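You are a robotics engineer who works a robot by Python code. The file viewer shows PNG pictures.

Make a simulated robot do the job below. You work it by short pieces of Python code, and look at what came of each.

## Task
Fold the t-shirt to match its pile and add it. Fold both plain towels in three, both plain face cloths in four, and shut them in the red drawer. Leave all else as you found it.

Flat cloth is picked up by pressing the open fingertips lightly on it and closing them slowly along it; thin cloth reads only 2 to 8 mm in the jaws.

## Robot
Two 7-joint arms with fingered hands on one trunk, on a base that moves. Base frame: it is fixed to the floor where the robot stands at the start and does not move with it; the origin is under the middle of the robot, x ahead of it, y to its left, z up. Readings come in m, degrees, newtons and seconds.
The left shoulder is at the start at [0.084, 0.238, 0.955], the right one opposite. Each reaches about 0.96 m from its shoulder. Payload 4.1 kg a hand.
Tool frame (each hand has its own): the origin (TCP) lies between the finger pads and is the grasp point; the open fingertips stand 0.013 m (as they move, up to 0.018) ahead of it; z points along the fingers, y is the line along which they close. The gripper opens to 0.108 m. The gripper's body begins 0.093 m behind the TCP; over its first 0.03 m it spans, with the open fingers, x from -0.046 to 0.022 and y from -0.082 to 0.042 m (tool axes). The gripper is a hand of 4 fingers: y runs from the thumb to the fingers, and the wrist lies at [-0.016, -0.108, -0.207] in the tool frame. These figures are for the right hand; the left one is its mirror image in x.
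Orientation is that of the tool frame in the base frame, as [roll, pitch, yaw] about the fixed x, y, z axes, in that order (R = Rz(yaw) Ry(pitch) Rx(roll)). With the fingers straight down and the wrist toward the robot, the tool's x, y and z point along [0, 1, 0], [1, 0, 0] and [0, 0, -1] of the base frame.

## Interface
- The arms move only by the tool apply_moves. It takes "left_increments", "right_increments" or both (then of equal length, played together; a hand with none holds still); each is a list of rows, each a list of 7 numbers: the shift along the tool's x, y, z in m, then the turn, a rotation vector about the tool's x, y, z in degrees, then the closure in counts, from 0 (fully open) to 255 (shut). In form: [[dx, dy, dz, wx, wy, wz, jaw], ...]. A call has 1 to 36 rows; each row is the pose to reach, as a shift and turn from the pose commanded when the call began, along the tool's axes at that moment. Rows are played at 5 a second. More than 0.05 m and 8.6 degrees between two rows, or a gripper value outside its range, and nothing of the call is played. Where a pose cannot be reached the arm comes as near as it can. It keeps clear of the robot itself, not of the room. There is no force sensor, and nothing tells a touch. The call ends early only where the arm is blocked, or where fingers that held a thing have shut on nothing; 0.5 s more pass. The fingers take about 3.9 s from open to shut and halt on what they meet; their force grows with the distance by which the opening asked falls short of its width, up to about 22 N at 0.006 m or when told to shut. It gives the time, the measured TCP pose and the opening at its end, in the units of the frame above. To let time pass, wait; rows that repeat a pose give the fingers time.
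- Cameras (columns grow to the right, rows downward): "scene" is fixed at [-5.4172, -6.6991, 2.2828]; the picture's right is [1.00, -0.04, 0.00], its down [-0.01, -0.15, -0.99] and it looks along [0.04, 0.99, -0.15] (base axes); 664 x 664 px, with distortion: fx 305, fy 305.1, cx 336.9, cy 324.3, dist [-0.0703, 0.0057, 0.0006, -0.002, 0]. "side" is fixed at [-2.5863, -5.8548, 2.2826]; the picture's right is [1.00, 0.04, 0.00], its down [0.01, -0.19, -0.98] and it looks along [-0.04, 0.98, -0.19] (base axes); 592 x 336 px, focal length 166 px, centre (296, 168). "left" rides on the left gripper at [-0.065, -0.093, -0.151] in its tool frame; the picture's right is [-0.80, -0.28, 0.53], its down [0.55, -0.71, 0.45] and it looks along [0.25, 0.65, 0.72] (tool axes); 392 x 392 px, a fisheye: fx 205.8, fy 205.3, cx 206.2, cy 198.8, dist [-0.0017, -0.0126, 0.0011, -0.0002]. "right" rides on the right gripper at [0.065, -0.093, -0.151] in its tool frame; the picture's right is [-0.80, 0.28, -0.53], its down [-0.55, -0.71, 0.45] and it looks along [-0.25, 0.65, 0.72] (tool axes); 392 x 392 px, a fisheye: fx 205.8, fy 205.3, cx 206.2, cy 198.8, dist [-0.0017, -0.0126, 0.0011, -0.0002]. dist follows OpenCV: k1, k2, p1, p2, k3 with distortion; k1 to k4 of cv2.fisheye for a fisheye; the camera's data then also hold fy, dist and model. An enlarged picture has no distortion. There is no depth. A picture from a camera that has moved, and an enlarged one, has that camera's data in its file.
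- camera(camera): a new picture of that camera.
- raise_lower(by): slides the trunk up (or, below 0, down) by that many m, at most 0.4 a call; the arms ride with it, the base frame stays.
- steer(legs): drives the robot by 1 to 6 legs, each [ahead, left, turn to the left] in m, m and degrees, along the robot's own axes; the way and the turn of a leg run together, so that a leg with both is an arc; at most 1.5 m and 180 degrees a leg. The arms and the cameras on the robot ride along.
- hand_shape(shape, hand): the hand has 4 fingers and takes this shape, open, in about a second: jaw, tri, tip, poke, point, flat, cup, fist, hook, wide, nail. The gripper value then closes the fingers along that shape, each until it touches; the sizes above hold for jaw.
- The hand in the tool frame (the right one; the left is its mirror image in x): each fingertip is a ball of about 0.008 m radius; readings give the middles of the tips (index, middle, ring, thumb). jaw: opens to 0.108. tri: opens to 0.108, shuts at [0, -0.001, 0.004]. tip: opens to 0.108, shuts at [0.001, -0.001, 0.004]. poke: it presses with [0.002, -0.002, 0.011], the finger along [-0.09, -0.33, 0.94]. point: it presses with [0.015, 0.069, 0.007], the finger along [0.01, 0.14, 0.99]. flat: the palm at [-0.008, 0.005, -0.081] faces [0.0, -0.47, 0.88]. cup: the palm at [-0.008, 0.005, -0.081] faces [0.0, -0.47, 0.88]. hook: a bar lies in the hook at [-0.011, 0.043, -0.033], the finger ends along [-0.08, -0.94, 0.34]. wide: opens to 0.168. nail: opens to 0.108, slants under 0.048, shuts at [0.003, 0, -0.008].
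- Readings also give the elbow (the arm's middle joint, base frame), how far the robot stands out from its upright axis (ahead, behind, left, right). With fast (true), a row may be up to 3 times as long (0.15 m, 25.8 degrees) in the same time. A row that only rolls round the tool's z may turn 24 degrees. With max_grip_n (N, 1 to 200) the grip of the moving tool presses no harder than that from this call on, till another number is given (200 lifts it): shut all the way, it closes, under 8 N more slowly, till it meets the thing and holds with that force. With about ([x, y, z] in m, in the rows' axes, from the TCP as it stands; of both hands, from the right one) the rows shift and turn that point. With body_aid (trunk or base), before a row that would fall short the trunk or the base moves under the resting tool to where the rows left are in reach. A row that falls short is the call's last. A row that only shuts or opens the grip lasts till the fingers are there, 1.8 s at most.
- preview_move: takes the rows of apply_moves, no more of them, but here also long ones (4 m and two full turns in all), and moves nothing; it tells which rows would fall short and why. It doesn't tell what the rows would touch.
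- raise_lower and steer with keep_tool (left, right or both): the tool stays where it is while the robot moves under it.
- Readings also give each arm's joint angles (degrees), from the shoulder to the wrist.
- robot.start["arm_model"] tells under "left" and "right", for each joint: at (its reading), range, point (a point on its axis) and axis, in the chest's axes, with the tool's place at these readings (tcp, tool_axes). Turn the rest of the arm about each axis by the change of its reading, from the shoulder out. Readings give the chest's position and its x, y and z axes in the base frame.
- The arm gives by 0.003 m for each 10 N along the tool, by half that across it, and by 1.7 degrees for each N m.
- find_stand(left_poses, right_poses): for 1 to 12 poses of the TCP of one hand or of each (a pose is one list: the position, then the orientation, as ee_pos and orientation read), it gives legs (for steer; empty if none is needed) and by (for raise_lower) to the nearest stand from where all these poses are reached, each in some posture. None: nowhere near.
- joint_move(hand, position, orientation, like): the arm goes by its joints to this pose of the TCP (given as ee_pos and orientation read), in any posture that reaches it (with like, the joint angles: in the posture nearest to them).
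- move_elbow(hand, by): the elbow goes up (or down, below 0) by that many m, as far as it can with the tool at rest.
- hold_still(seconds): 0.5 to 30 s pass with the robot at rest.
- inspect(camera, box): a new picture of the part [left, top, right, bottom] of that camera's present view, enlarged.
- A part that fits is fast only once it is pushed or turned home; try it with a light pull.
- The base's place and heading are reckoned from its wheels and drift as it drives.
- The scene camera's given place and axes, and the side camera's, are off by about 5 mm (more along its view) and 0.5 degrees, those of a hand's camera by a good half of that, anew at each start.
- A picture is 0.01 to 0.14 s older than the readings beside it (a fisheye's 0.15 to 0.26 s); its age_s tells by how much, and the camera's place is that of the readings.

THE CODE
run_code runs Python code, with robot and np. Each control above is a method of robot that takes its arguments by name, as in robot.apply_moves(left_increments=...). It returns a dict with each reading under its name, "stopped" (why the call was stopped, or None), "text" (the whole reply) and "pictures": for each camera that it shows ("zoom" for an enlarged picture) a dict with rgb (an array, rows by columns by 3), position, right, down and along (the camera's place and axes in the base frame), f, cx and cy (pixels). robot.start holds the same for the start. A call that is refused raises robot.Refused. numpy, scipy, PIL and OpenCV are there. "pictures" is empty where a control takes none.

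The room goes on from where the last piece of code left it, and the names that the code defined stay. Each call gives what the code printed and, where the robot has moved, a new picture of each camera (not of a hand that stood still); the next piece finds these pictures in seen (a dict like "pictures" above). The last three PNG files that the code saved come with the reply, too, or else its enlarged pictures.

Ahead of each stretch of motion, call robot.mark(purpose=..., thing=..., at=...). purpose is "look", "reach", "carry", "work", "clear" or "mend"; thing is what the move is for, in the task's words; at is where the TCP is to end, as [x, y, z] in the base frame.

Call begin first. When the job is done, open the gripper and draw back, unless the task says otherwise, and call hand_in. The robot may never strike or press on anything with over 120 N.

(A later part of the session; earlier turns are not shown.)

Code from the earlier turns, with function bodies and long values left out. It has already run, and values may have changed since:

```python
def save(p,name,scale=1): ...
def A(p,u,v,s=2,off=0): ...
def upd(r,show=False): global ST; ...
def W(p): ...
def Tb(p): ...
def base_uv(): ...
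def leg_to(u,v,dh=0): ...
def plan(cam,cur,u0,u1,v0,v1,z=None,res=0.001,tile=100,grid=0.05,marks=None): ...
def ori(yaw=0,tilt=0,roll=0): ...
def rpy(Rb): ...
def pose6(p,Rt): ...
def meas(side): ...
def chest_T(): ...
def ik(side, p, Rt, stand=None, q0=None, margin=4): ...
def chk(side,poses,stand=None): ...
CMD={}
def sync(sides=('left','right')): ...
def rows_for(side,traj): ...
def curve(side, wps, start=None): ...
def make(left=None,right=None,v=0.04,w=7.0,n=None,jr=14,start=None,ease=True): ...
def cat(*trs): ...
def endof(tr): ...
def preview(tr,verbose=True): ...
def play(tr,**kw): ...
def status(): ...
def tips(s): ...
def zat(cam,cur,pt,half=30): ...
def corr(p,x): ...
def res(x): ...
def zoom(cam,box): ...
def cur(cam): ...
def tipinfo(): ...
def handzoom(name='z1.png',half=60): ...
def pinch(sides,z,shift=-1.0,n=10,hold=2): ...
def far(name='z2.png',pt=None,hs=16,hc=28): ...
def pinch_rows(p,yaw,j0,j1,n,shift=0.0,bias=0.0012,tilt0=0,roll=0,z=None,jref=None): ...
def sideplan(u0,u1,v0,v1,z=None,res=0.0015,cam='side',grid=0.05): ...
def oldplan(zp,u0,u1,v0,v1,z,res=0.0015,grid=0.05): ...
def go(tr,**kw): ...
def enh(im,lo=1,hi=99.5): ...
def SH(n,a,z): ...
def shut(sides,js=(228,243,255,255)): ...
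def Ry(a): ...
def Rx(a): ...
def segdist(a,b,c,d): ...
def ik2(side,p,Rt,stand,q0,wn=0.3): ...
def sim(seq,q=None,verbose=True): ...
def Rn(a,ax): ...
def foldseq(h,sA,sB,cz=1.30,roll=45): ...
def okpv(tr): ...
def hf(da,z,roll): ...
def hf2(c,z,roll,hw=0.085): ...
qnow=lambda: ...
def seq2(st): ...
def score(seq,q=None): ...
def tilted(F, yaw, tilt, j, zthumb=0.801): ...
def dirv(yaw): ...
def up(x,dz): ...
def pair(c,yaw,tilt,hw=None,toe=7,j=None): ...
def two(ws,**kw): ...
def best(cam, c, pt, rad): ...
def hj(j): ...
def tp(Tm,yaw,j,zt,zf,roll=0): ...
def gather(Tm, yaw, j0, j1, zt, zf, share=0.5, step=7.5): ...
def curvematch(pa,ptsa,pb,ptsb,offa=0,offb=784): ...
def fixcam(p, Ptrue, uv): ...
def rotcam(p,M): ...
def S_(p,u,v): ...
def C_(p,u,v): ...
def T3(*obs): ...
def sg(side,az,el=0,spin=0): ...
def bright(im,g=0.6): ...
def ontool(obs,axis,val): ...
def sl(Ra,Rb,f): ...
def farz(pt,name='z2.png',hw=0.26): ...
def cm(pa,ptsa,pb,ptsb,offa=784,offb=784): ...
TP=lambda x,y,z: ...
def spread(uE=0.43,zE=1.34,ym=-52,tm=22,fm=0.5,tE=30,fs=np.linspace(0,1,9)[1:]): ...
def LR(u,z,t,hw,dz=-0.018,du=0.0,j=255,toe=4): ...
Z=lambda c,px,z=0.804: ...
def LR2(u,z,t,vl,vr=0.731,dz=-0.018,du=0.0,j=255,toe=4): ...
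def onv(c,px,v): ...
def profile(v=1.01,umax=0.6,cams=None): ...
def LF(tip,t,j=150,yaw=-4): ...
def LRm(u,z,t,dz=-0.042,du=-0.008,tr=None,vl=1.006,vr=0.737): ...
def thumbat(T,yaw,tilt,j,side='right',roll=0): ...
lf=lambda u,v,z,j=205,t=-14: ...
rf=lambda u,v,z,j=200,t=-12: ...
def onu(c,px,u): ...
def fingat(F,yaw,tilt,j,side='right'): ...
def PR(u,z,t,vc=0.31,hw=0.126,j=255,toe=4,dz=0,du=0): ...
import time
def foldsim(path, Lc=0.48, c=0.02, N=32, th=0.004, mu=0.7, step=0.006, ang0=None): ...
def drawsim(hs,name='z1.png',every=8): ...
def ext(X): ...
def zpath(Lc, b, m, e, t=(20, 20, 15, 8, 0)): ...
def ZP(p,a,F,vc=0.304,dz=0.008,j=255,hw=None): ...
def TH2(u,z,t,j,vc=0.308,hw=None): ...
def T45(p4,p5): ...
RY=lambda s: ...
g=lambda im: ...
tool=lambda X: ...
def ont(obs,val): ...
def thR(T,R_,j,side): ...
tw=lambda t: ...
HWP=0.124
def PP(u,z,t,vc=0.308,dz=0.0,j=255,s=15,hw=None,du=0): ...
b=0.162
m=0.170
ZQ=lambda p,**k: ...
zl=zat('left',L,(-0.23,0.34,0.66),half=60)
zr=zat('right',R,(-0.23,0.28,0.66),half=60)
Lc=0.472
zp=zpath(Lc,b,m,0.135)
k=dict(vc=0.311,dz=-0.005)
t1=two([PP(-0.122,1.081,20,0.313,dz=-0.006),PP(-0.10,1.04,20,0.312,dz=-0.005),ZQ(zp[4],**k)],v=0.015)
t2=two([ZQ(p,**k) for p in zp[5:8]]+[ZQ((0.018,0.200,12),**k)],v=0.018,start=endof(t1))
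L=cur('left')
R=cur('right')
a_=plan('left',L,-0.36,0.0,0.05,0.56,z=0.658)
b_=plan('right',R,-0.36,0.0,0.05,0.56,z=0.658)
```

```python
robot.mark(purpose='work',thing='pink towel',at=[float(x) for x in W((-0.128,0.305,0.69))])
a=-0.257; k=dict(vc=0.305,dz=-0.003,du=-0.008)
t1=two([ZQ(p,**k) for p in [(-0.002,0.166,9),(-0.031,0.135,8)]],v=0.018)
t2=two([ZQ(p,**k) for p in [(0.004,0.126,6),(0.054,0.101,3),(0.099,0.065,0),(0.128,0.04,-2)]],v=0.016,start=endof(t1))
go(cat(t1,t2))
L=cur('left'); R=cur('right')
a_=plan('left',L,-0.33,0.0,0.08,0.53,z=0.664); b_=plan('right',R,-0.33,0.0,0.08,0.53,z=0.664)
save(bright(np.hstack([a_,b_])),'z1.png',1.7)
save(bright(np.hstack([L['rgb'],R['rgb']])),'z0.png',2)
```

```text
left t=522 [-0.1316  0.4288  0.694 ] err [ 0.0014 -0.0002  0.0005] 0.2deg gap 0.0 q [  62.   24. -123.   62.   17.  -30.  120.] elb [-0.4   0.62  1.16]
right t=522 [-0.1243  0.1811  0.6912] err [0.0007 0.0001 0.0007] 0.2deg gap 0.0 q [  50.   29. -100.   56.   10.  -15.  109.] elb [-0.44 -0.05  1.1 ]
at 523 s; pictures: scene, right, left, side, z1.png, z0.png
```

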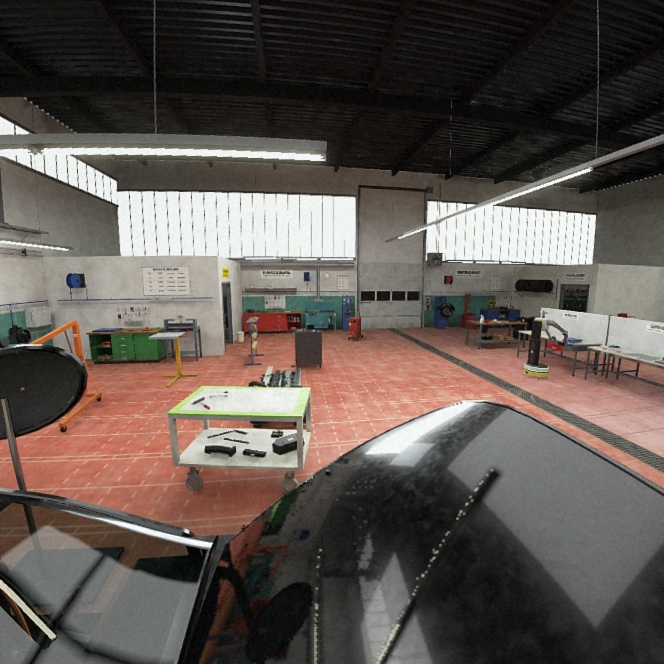

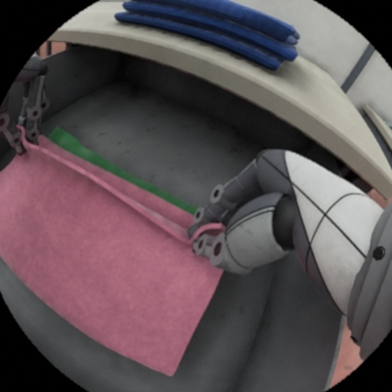

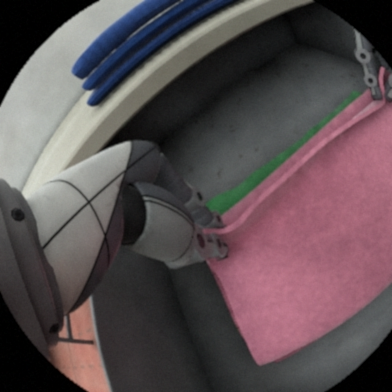

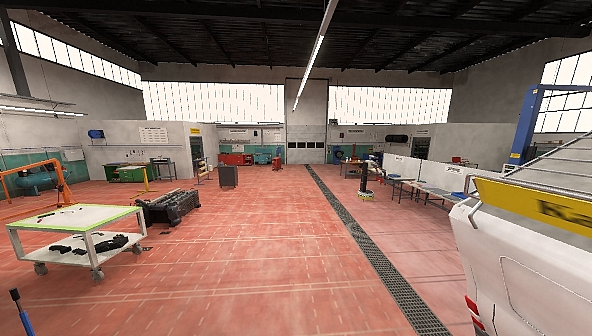

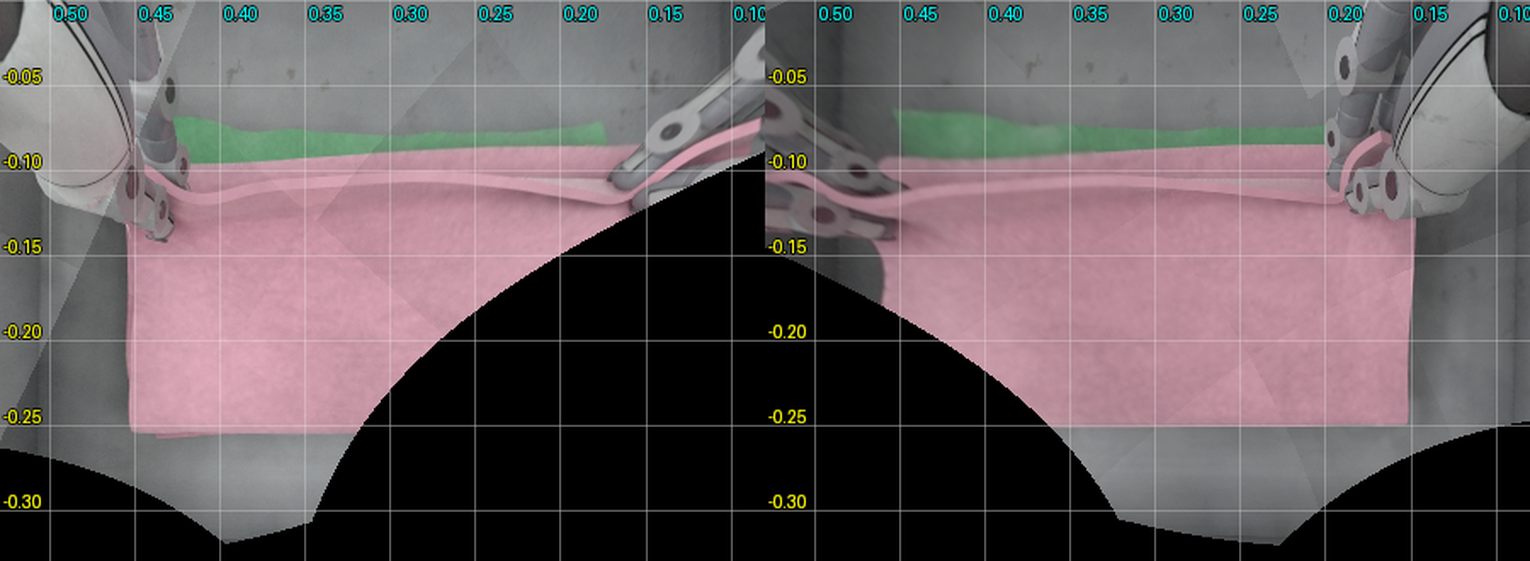

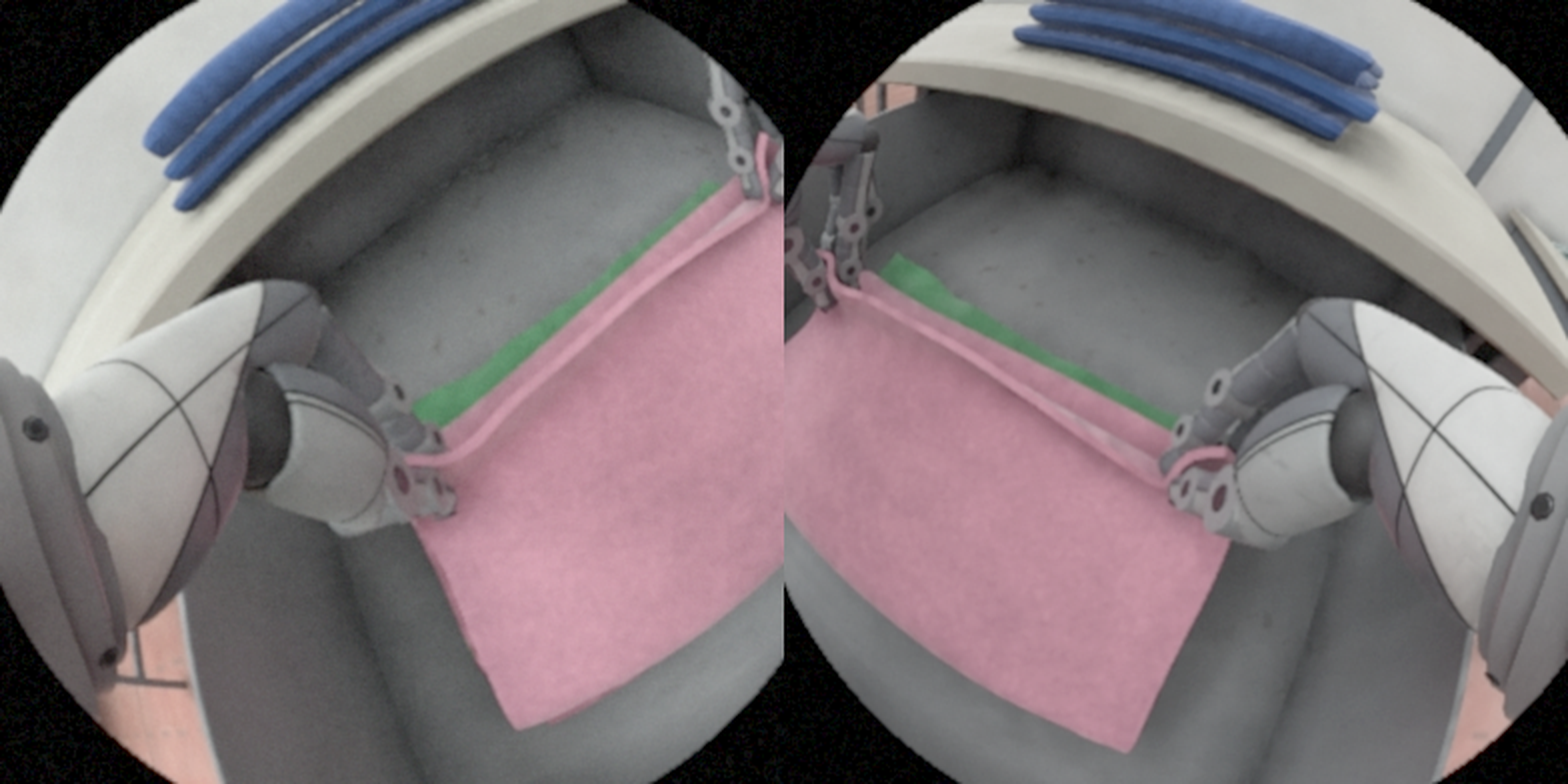

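```python
robot.mark(purpose='clear',thing='pink towel',at=[float(x) for x in W((-0.10,0.305,0.745))])
def TP2(u,z,t,j,s=15,vc=0.305,du=-0.008):
    return (thR((u+du/2,vc+HWP,z),ori(-4,t),j,'left'),thR((u-du/2,vc-HWP,z),ori(4,t)@RY(s),j,'right'))
tr=two([PP(-0.122,0.686,-7,0.305,du=-0.008),TP2(-0.128,0.685,-6,215),TP2(-0.118,0.689,-2,192),TP2(-0.112,0.703,2,180),TP2(-0.122,0.742,6,175,s=8)],v=0.008,jr=12)
go(tr)
L=cur('left'); R=cur('right')
a_=plan('left',L,-0.30,0.0,0.10,0.52,z=0.666); b_=plan('right',R,-0.30,0.0,0.10,0.52,z=0.666)
save(bright(np.hstack([a_,b_])),'z1.png',1.8); handzoom('z0.png',half=70)
```

```text
left t=527 [-0.1013  0.425   0.7473] err [ 0.0005 -0.0001 -0.0003] 0.2deg gap 0.0335 q [  62.   28. -114.   68.    8.  -37.  119.] elb [-0.4   0.65  1.17]
right t=527 [-0.0937  0.184   0.7475] err [ 0.     -0.0004 -0.0004] 0.2deg gap 0.0351 q [ 52.  32. -97.  65.   3. -28. 109.] elb [-0.43 -0.06  1.13]
at 527 s; pictures: scene, right, left, side, z1.png, z0.png
```

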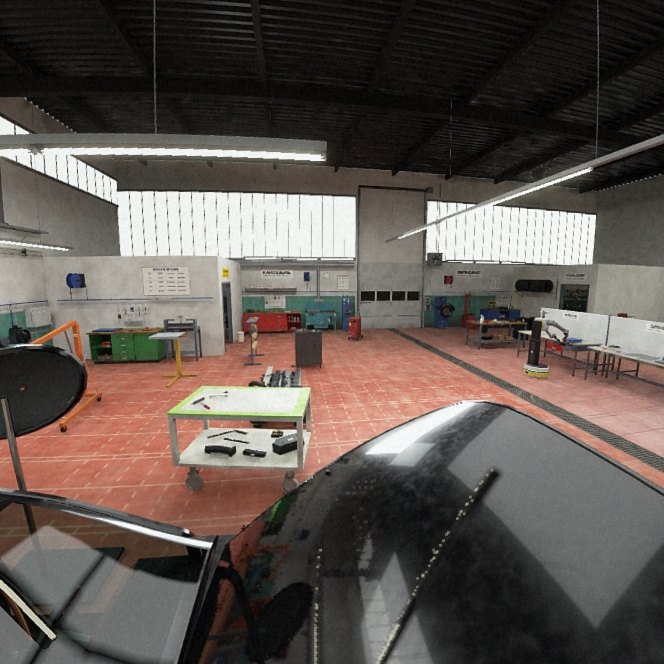

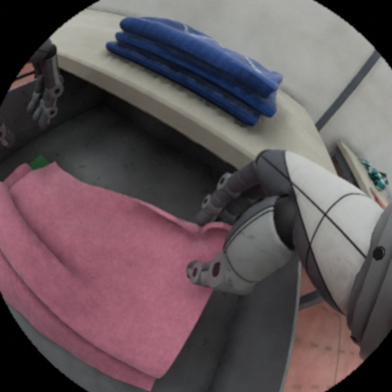

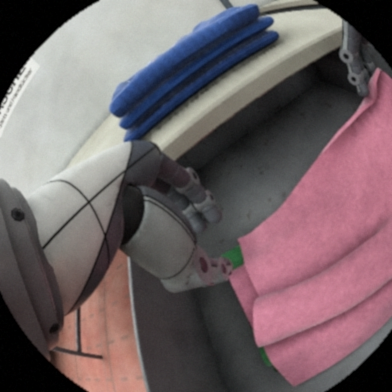

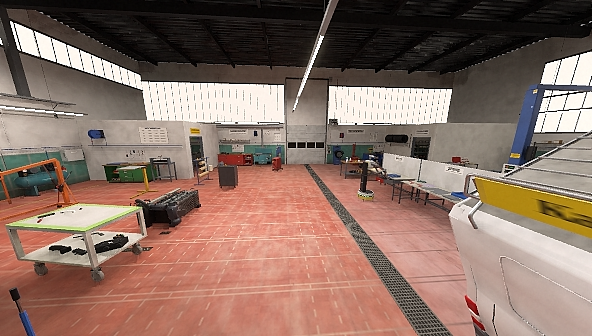

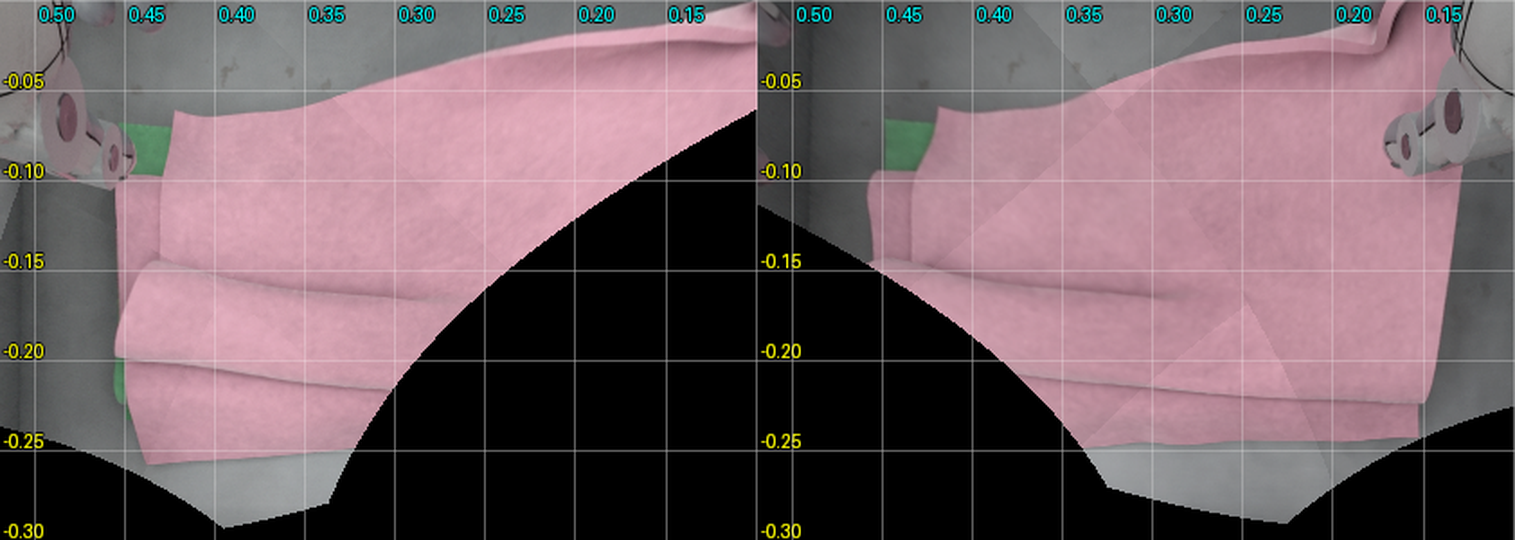

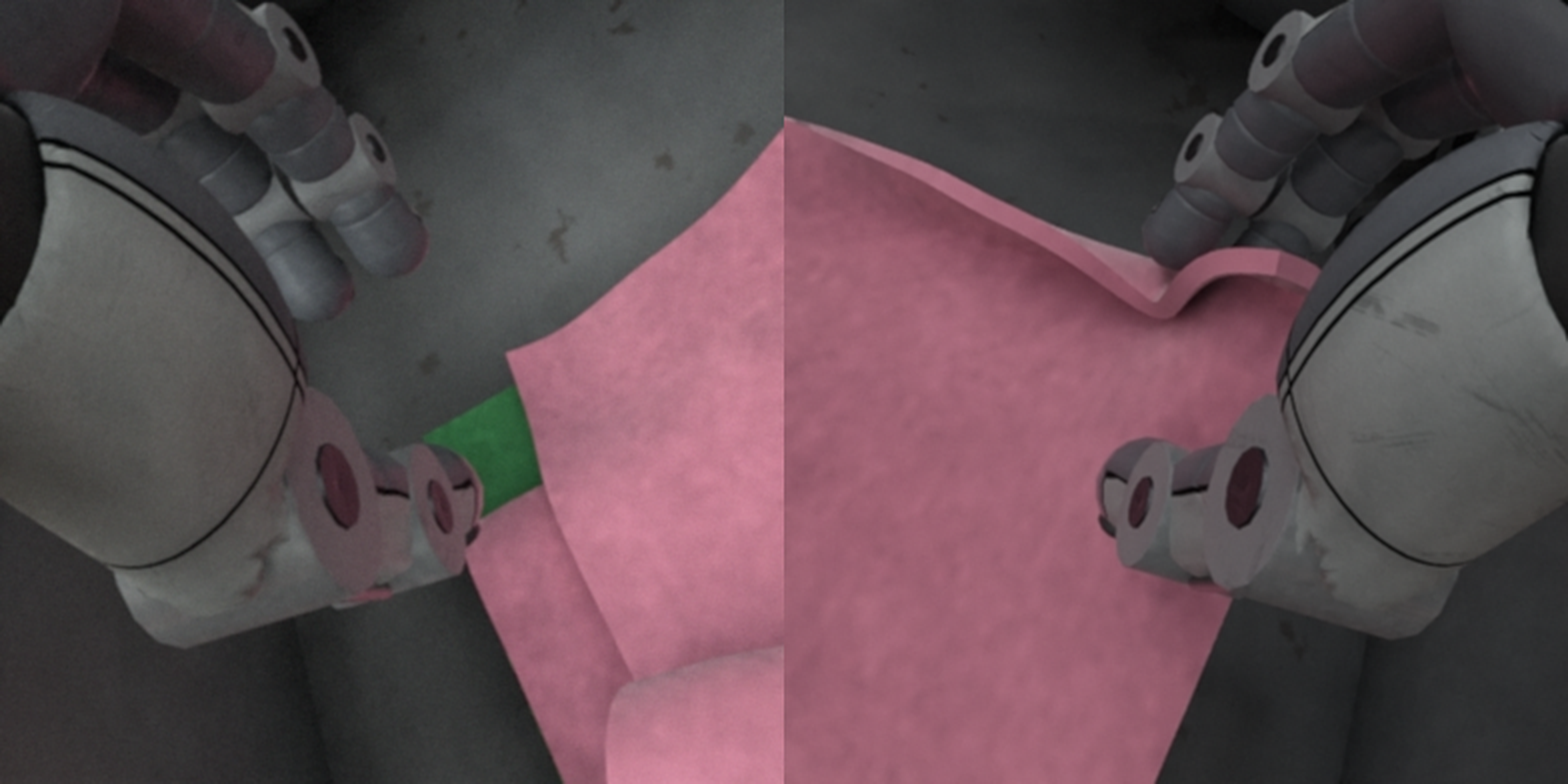

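```python
robot.mark(purpose='mend',thing='pink towel',at=[float(x) for x in W((-0.11,0.28,1.37))])
pR,RR=CMD['right']; Fc=pR+RR@[0,hj(175),0.004]
pc_=Fc-RR@[0,0.008,0.004]+[-0.03,0,0]
t0=make(right=[(pc_,RR,255)],left=[((-0.13,0.44,0.82),ori(-6,14),172)],jr=12,ease=False)
t0={s:x+[x[-1]]*3 for s,x in t0.items()}
ws=[((np.array([-0.19,0.47,0.96]),ori(-25,35),170),(np.array([-0.135,0.21,0.88]),ori(0,12)@RY(5),255)),
    ((np.array([-0.25,0.46,1.10]),sl(ori(-40,45),sg('left',-22,-14),0.4),170),(np.array([-0.14,0.26,1.12]),ori(-15,18),255)),
    ((np.array([-0.255,0.385,1.155]),sg('left',-22,-14),170),(np.array([-0.115,0.28,1.375]),ori(-32,20),255))]
t1=two(ws,v=0.028,w=6,start=endof(t0))
tr=cat(t0,t1); print(len(tr['left']),okpv(tr))
if okpv(tr)[0]:
    play(t0,max_grip_n=8); tipinfo(); handzoom(half=60)
```

```text
40 (True, 'every row is in reach\nleft ')
left t=530 [-0.1292  0.4407  0.8202] err [0.0008 0.0007 0.0002] 0.2deg gap 0.0343 q [  64.   39. -112.   87.   -5.  -49.  123.] elb [-0.4   0.71  1.2 ]
right t=530 [-0.1067  0.186   0.7499] err [0.0002 0.0004 0.0003] 0.2deg gap 0.0 q [ 52.  34. -96.  69.   2. -31. 110.] elb [-0.44 -0.07  1.13]
left tips z [0.814  0.8146 0.8189 0.8027] tool [ 0.0244  0.0042  0.025   0.0037  0.0262 -0.0005 -0.0252  0.0035]
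right tips z [0.7381 0.735  0.7376 0.7352] tool [ 0.005   0.0057  0.0043  0.006   0.0011  0.0006 -0.0109  0.0056]
at 529 s; pictures: scene, right, left, side, z1.png
```

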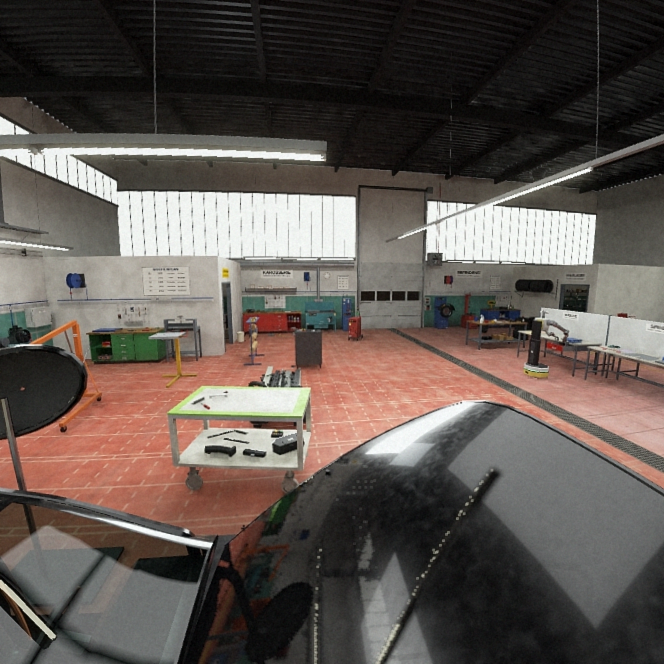

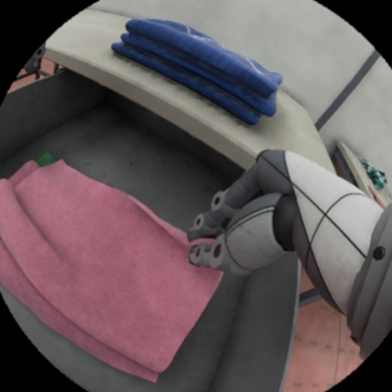

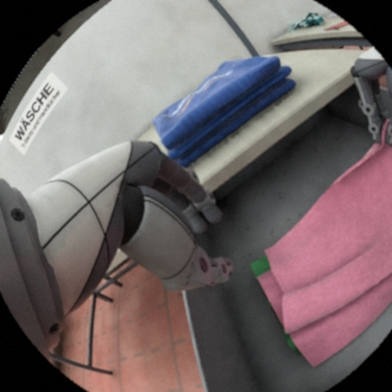

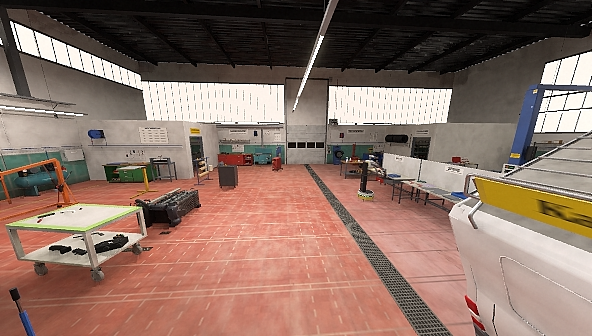

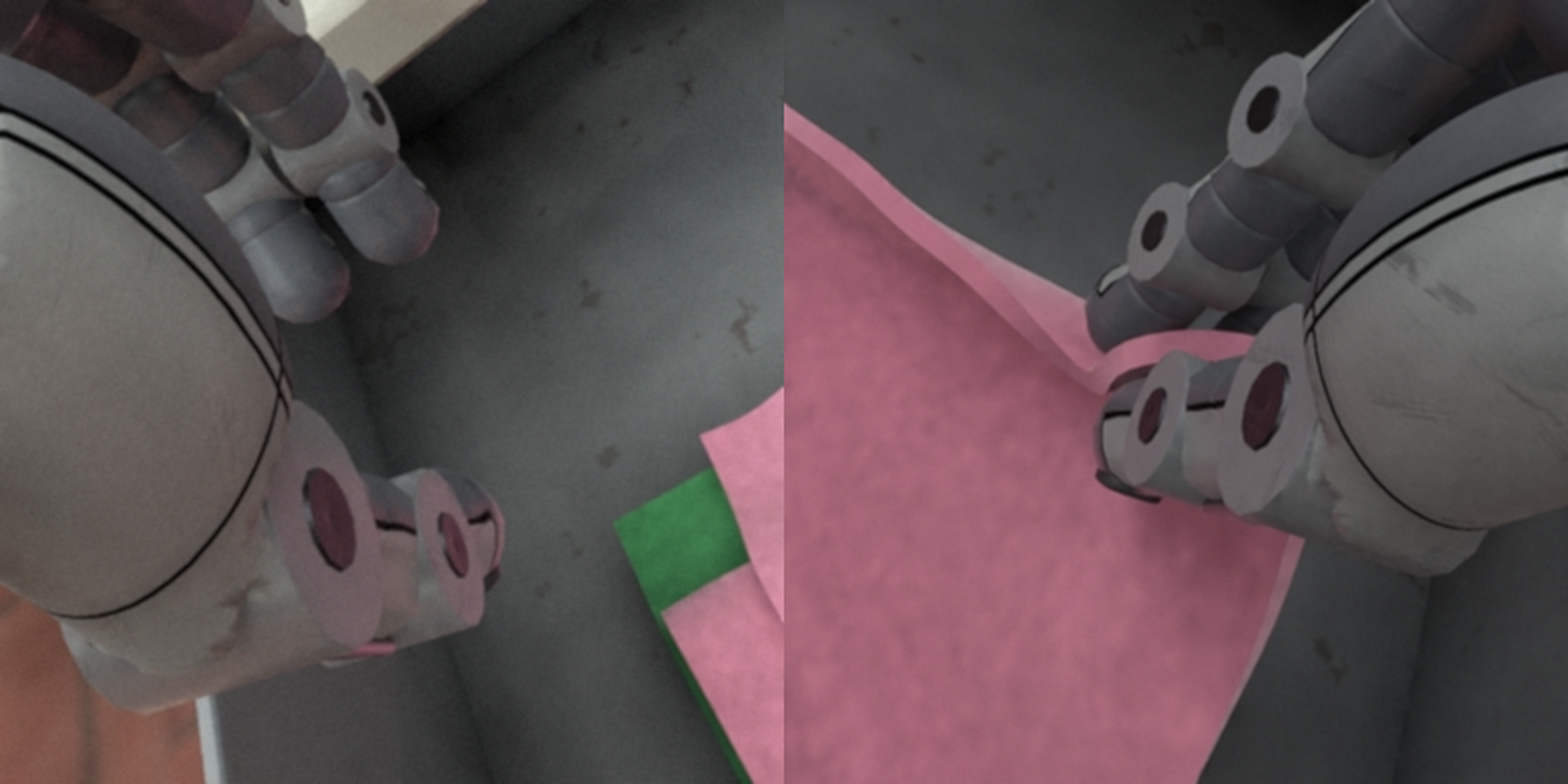

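```python
go(t1); tipinfo()
```

```text
left t=536 [-0.2547  0.3863  1.1546] err [ 0.0003  0.0013 -0.0004] 0.2deg gap 0.0354 q [  24.   15.  -56.  126.  -50. -100.  141.] elb [-0.56  0.62  0.99]
right t=536 [-0.115   0.2813  1.3748] err [ 0.      0.0013 -0.0002] 0.2deg gap 0.0 q [ 117.   37.  -91.  100.   67. -101.  114.] elb [-0.4   0.04  1.54]
left tips z [1.155  1.1366 1.12   1.144 ] tool [ 0.0244  0.0042  0.0259  0.004   0.0262 -0.0005 -0.0267  0.0031]
right tips z [1.3636 1.3621 1.3667 1.3592] tool [ 0.005   0.0052  0.0056  0.0071  0.0011  0.0006 -0.0083  0.0051]
at 536 s; pictures: scene, right, left, side
```

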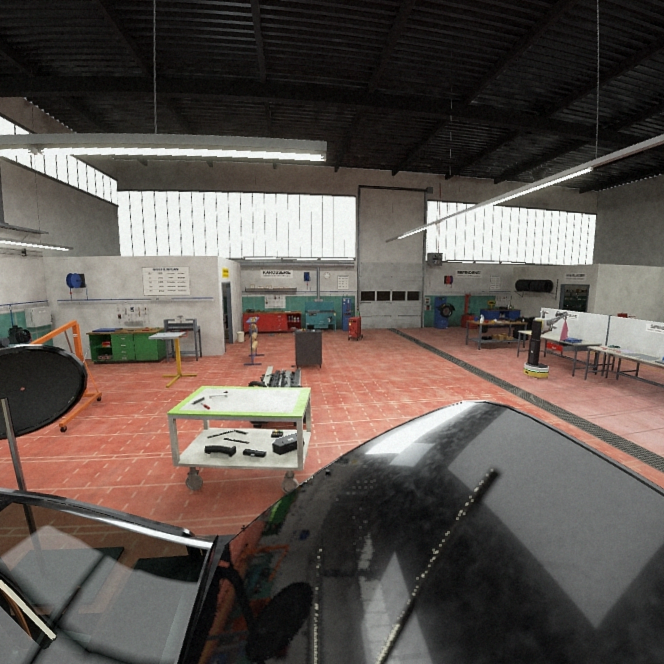

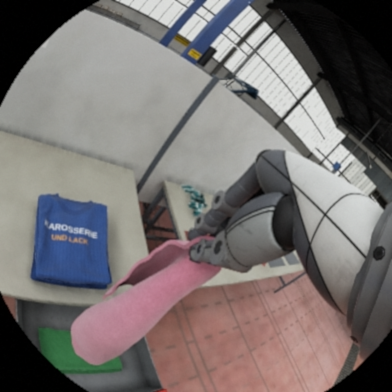

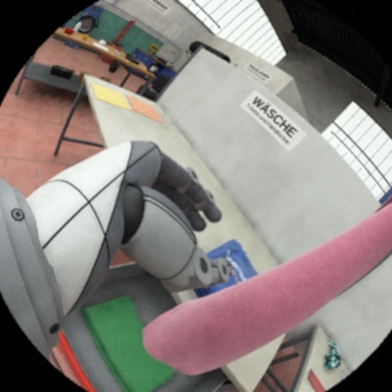

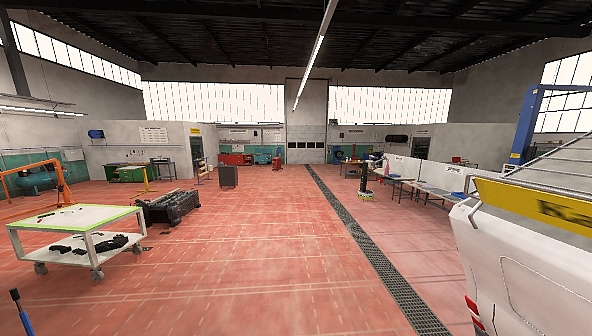

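```python
time.sleep(3); time.sleep(3)
L=cur('left'); R=cur('right')
zl=zat('left',L,(-0.14,0.32,1.15),half=70); zr=zat('right',R,(-0.14,0.32,1.13),half=60)
save(bright(np.hstack([zl['rgb'],zr['rgb']]),0.8),'z1.png',2); cs,cc=farz((-0.12,0.30,1.08),hw=0.35)
```

```text
at 540 s; pictures: z1.png, z2.png
```

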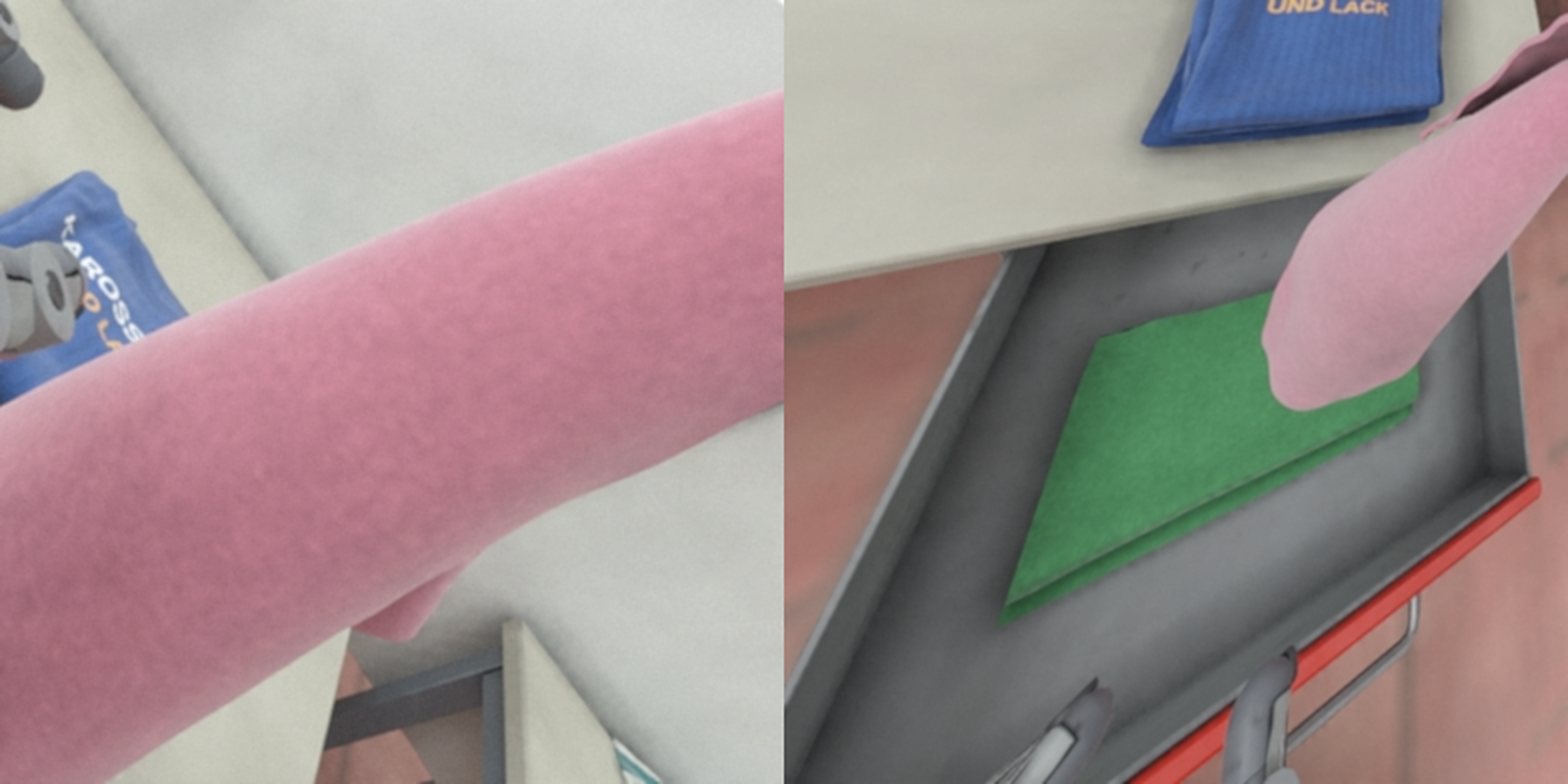

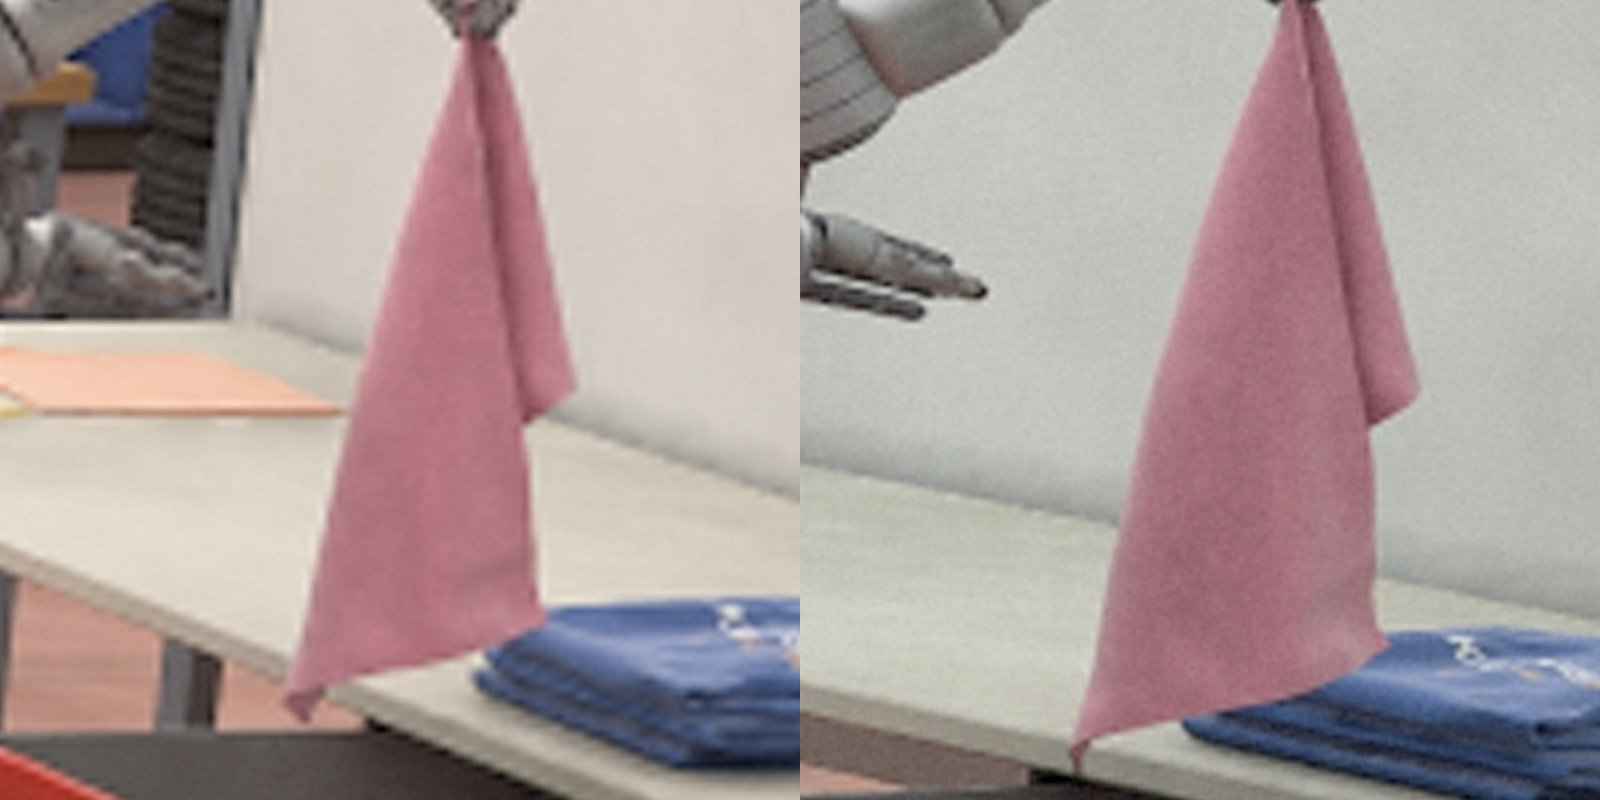

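```python
R=cur('right'); zr=zat('right',R,(-0.085,0.29,1.17),half=40)
save(bright(zr['rgb'],0.8),'z1.png',2)
```

```text
at 543 s; pictures: z1.png
```

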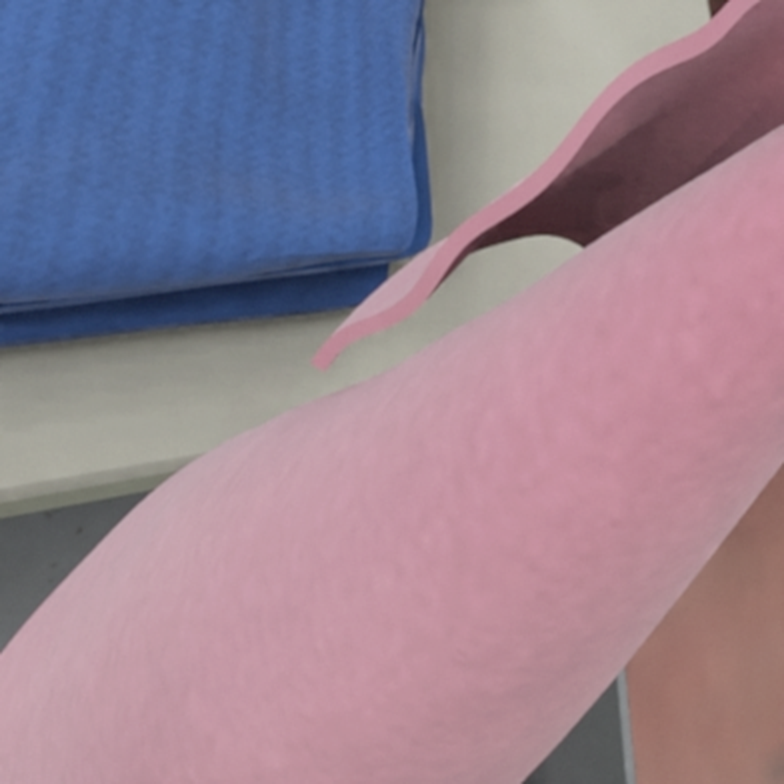

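```python
for px,z in (((320,363),1.115),((320,363),1.125),((390,285),1.105),((470,248),1.095),((550,235),1.085),((420,295),1.16),((540,175),1.22)):
    print(px,Z(*A(zr,*px),z))
print(T3((cs,(578,388)),(cc,(1421,392))))
```

```text
(320, 363) [-0.073  0.309  1.115]
(320, 363) [-0.076  0.311  1.125]
(390, 285) [-0.052  0.289  1.105]
(470, 248) [-0.04   0.263  1.095]
(550, 235) [-0.035  0.234  1.085]
(420, 295) [-0.076  0.3    1.16 ]
(540, 175) [-0.075  0.294  1.22 ]
(array([-0.028,  0.225,  1.1  ]), [0.0032, 0.0032])
at 543 s; pictures: none, as the robot has not moved
```

```python
robot.mark(purpose='reach',thing='pink towel',at=[float(x) for x in W((-0.065,0.30,1.138))])
tr=make(left=[((-0.185,0.395,1.155),sg('left',-42,-13),172),((-0.112,0.372,1.153),sg('left',-56,-12),175)],v=0.025)
go(tr)
L=cur('left'); R=cur('right')
zl=zat('left',L,(-0.075,0.31,1.14),half=50); zr=zat('right',R,(-0.085,0.31,1.15),half=35)
save(bright(np.hstack([zl['rgb'],zr['rgb']]),0.8),'z1.png',2)
```

```text
left t=546 [-0.1109  0.3723  1.153 ] err [0.0011 0.0003 0.    ] 0.4deg gap 0.0346 q [ 33.  34. -46. 112. -15. -49. 145.] elb [-0.52  0.73  1.06]
right t=546 [-0.115   0.2819  1.3749] err [-0.      0.0019 -0.0001] 0.2deg gap 0.0 q [ 117.   37.  -91.  100.   67. -101.  114.] elb [-0.4   0.04  1.54]
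at 546 s; pictures: scene, left, side, z1.png
```

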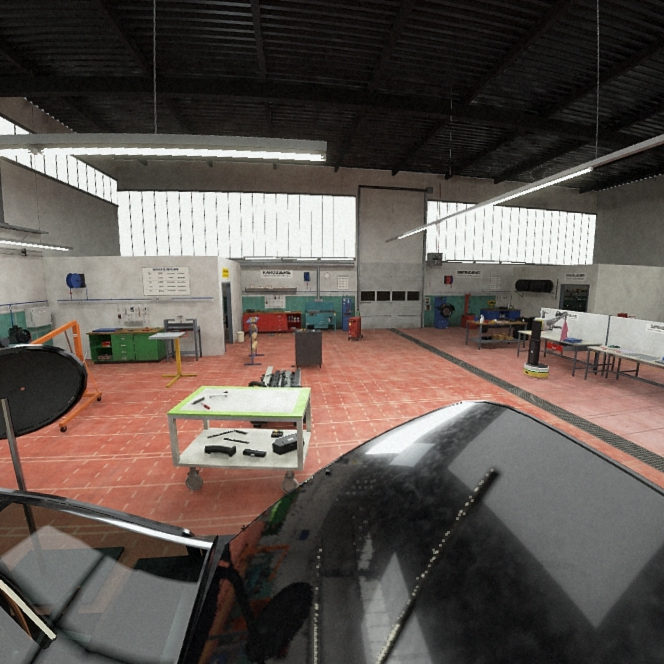

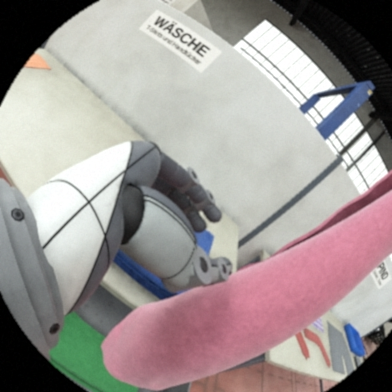

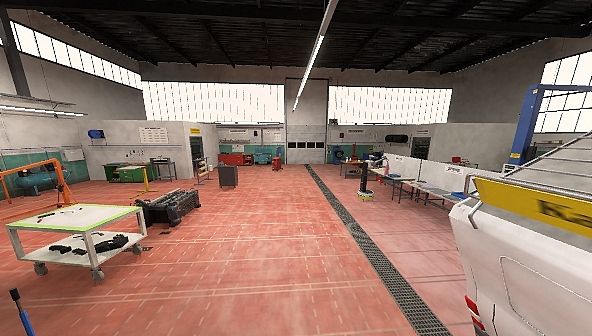

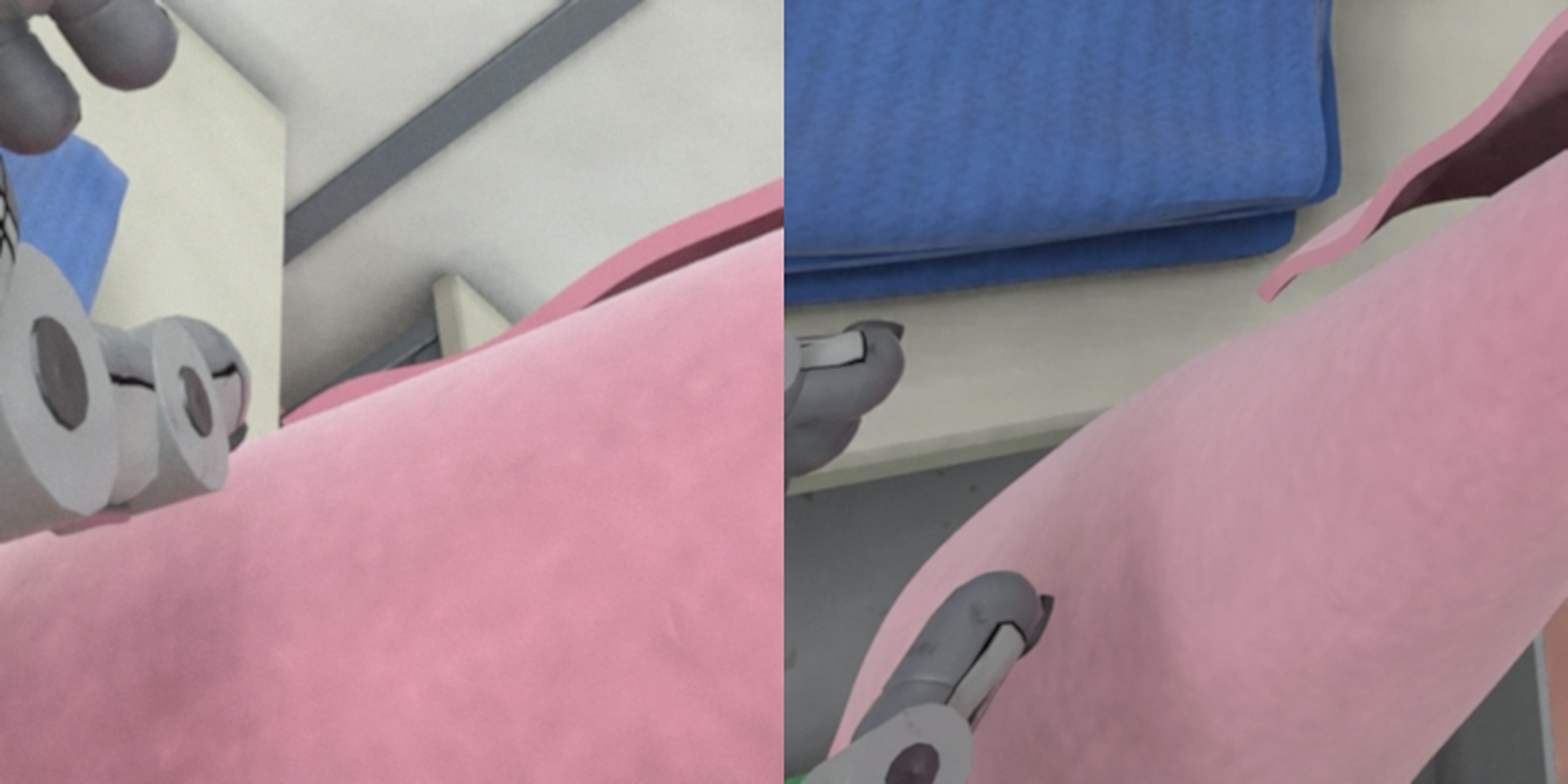

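```python
pL,RL=meas('left')
X,e=T3(A(zl,283,420),A(zr,1262,298,off=784)); print('C4',X,e,tool(X))
cm(zl,[(340,392),(400,374),(580,292),(650,245),(770,195)],zr,[(1262,298),(1290,268),(1350,242),(1380,205),(1415,165),(1490,115),(1560,30)],offa=0,offb=784)
print('long edge',[tool(Z(*A(zr,*p,off=784),z)) for p,z in (((1330,228),1.11),((1390,215),1.10),((1480,197),1.09))])
for px in ((300,420),(400,385)): print([ont(A(zl,*px),z) for z in (0.03,0.05,0.07,0.09)])
print('body outline from above',[[tool(Z(*A(zr,*p,off=784),z)) for z in (1.05,1.14)] for p in ((1100,420),(1230,340),(1330,290),(1420,240))])
```

```text
C4 [-0.07   0.301  1.115] [0.0002, 0.0002] [ 0.021 -0.006  0.088]
(340, 392) [1290.  268.] [-0.068  0.298  1.126] [0.0, 0.0] [ 0.009 -0.007  0.089]
(400, 374) [1316.  257.] [-0.071  0.296  1.139] [0.0, 0.0] [-0.004 -0.01   0.087]
(580, 292) [1403.  179.] [-0.068  0.288  1.173] [0.0, 0.0] [-0.039 -0.012  0.088]
(650, 245) [1418.  163.] [-0.071  0.291  1.189] [0.0, 0.0] [-0.054 -0.013  0.081]
(770, 195) [1466.  131.] [-0.074  0.288  1.209] [0.0, 0.0] [-0.074 -0.016  0.077]
long edge [array([ 0.021, -0.003,  0.112]), array([ 0.026, -0.009,  0.134]), array([ 0.03 , -0.021,  0.164])]
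[array([-0.001, -0.028,  0.03 ]), array([ 0.005, -0.021,  0.05 ]), array([ 0.012, -0.014,  0.07 ]), array([ 0.018, -0.007,  0.09 ])]
[array([-0.017, -0.031,  0.03 ]), array([-0.012, -0.024,  0.05 ]), array([-0.007, -0.017,  0.07 ]), array([-0.002, -0.01 ,  0.09 ])]
body outline from above [[array([0.088, 0.002, 0.084]), array([ 0.006, -0.008,  0.037])], [array([ 0.081, -0.003,  0.116]), array([ 0.   , -0.012,  0.062])], [array([ 0.075, -0.01 ,  0.144]), array([-0.004, -0.018,  0.084])], [array([ 0.069, -0.017,  0.172]), array([-0.009, -0.023,  0.106])]]
at 546 s; pictures: none, as the robot has not moved
```

```python
Rg=sg('left',-63,-12)
wl=[thR(tw((0.001,-0.014,0.052)),Rg,185,'left'),thR(tw((0.001,-0.019,0.086)),Rg,188,'left'),thR(tw((0.001,-0.0145,0.099)),Rg,192,'left'),thR(tw((0.001,-0.009,0.109)),Rg,198,'left')]
t1=make(left=wl[:1],v=0.016,ease=False); t2=make(left=wl[1:],v=0.007,start=endof(t1),ease=False)
go(cat(t1,t2))
L=cur('left'); R=cur('right')
zl=zat('left',L,meas('left')[0],half=50); zr=zat('right',R,meas('left')[0],half=30)
save(np.hstack([bright(zl['rgb'],0.8),bright(zr['rgb'],0.8)]),'z1.png',2)
```

```text
left t=551 [-0.0409  0.291   1.1324] err [0.0009 0.0004 0.0003] 0.3deg gap 0.0242 q [ 42.  25. -48.  91. -13. -35. 144.] elb [-0.46  0.66  1.08]
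right t=551 [-0.115   0.2816  1.3749] err [-0.      0.0016 -0.0001] 0.2deg gap 0.0 q [ 117.   37.  -91.  100.   67. -101.  114.] elb [-0.4   0.04  1.54]
at 552 s; pictures: scene, left, side, z1.png
```

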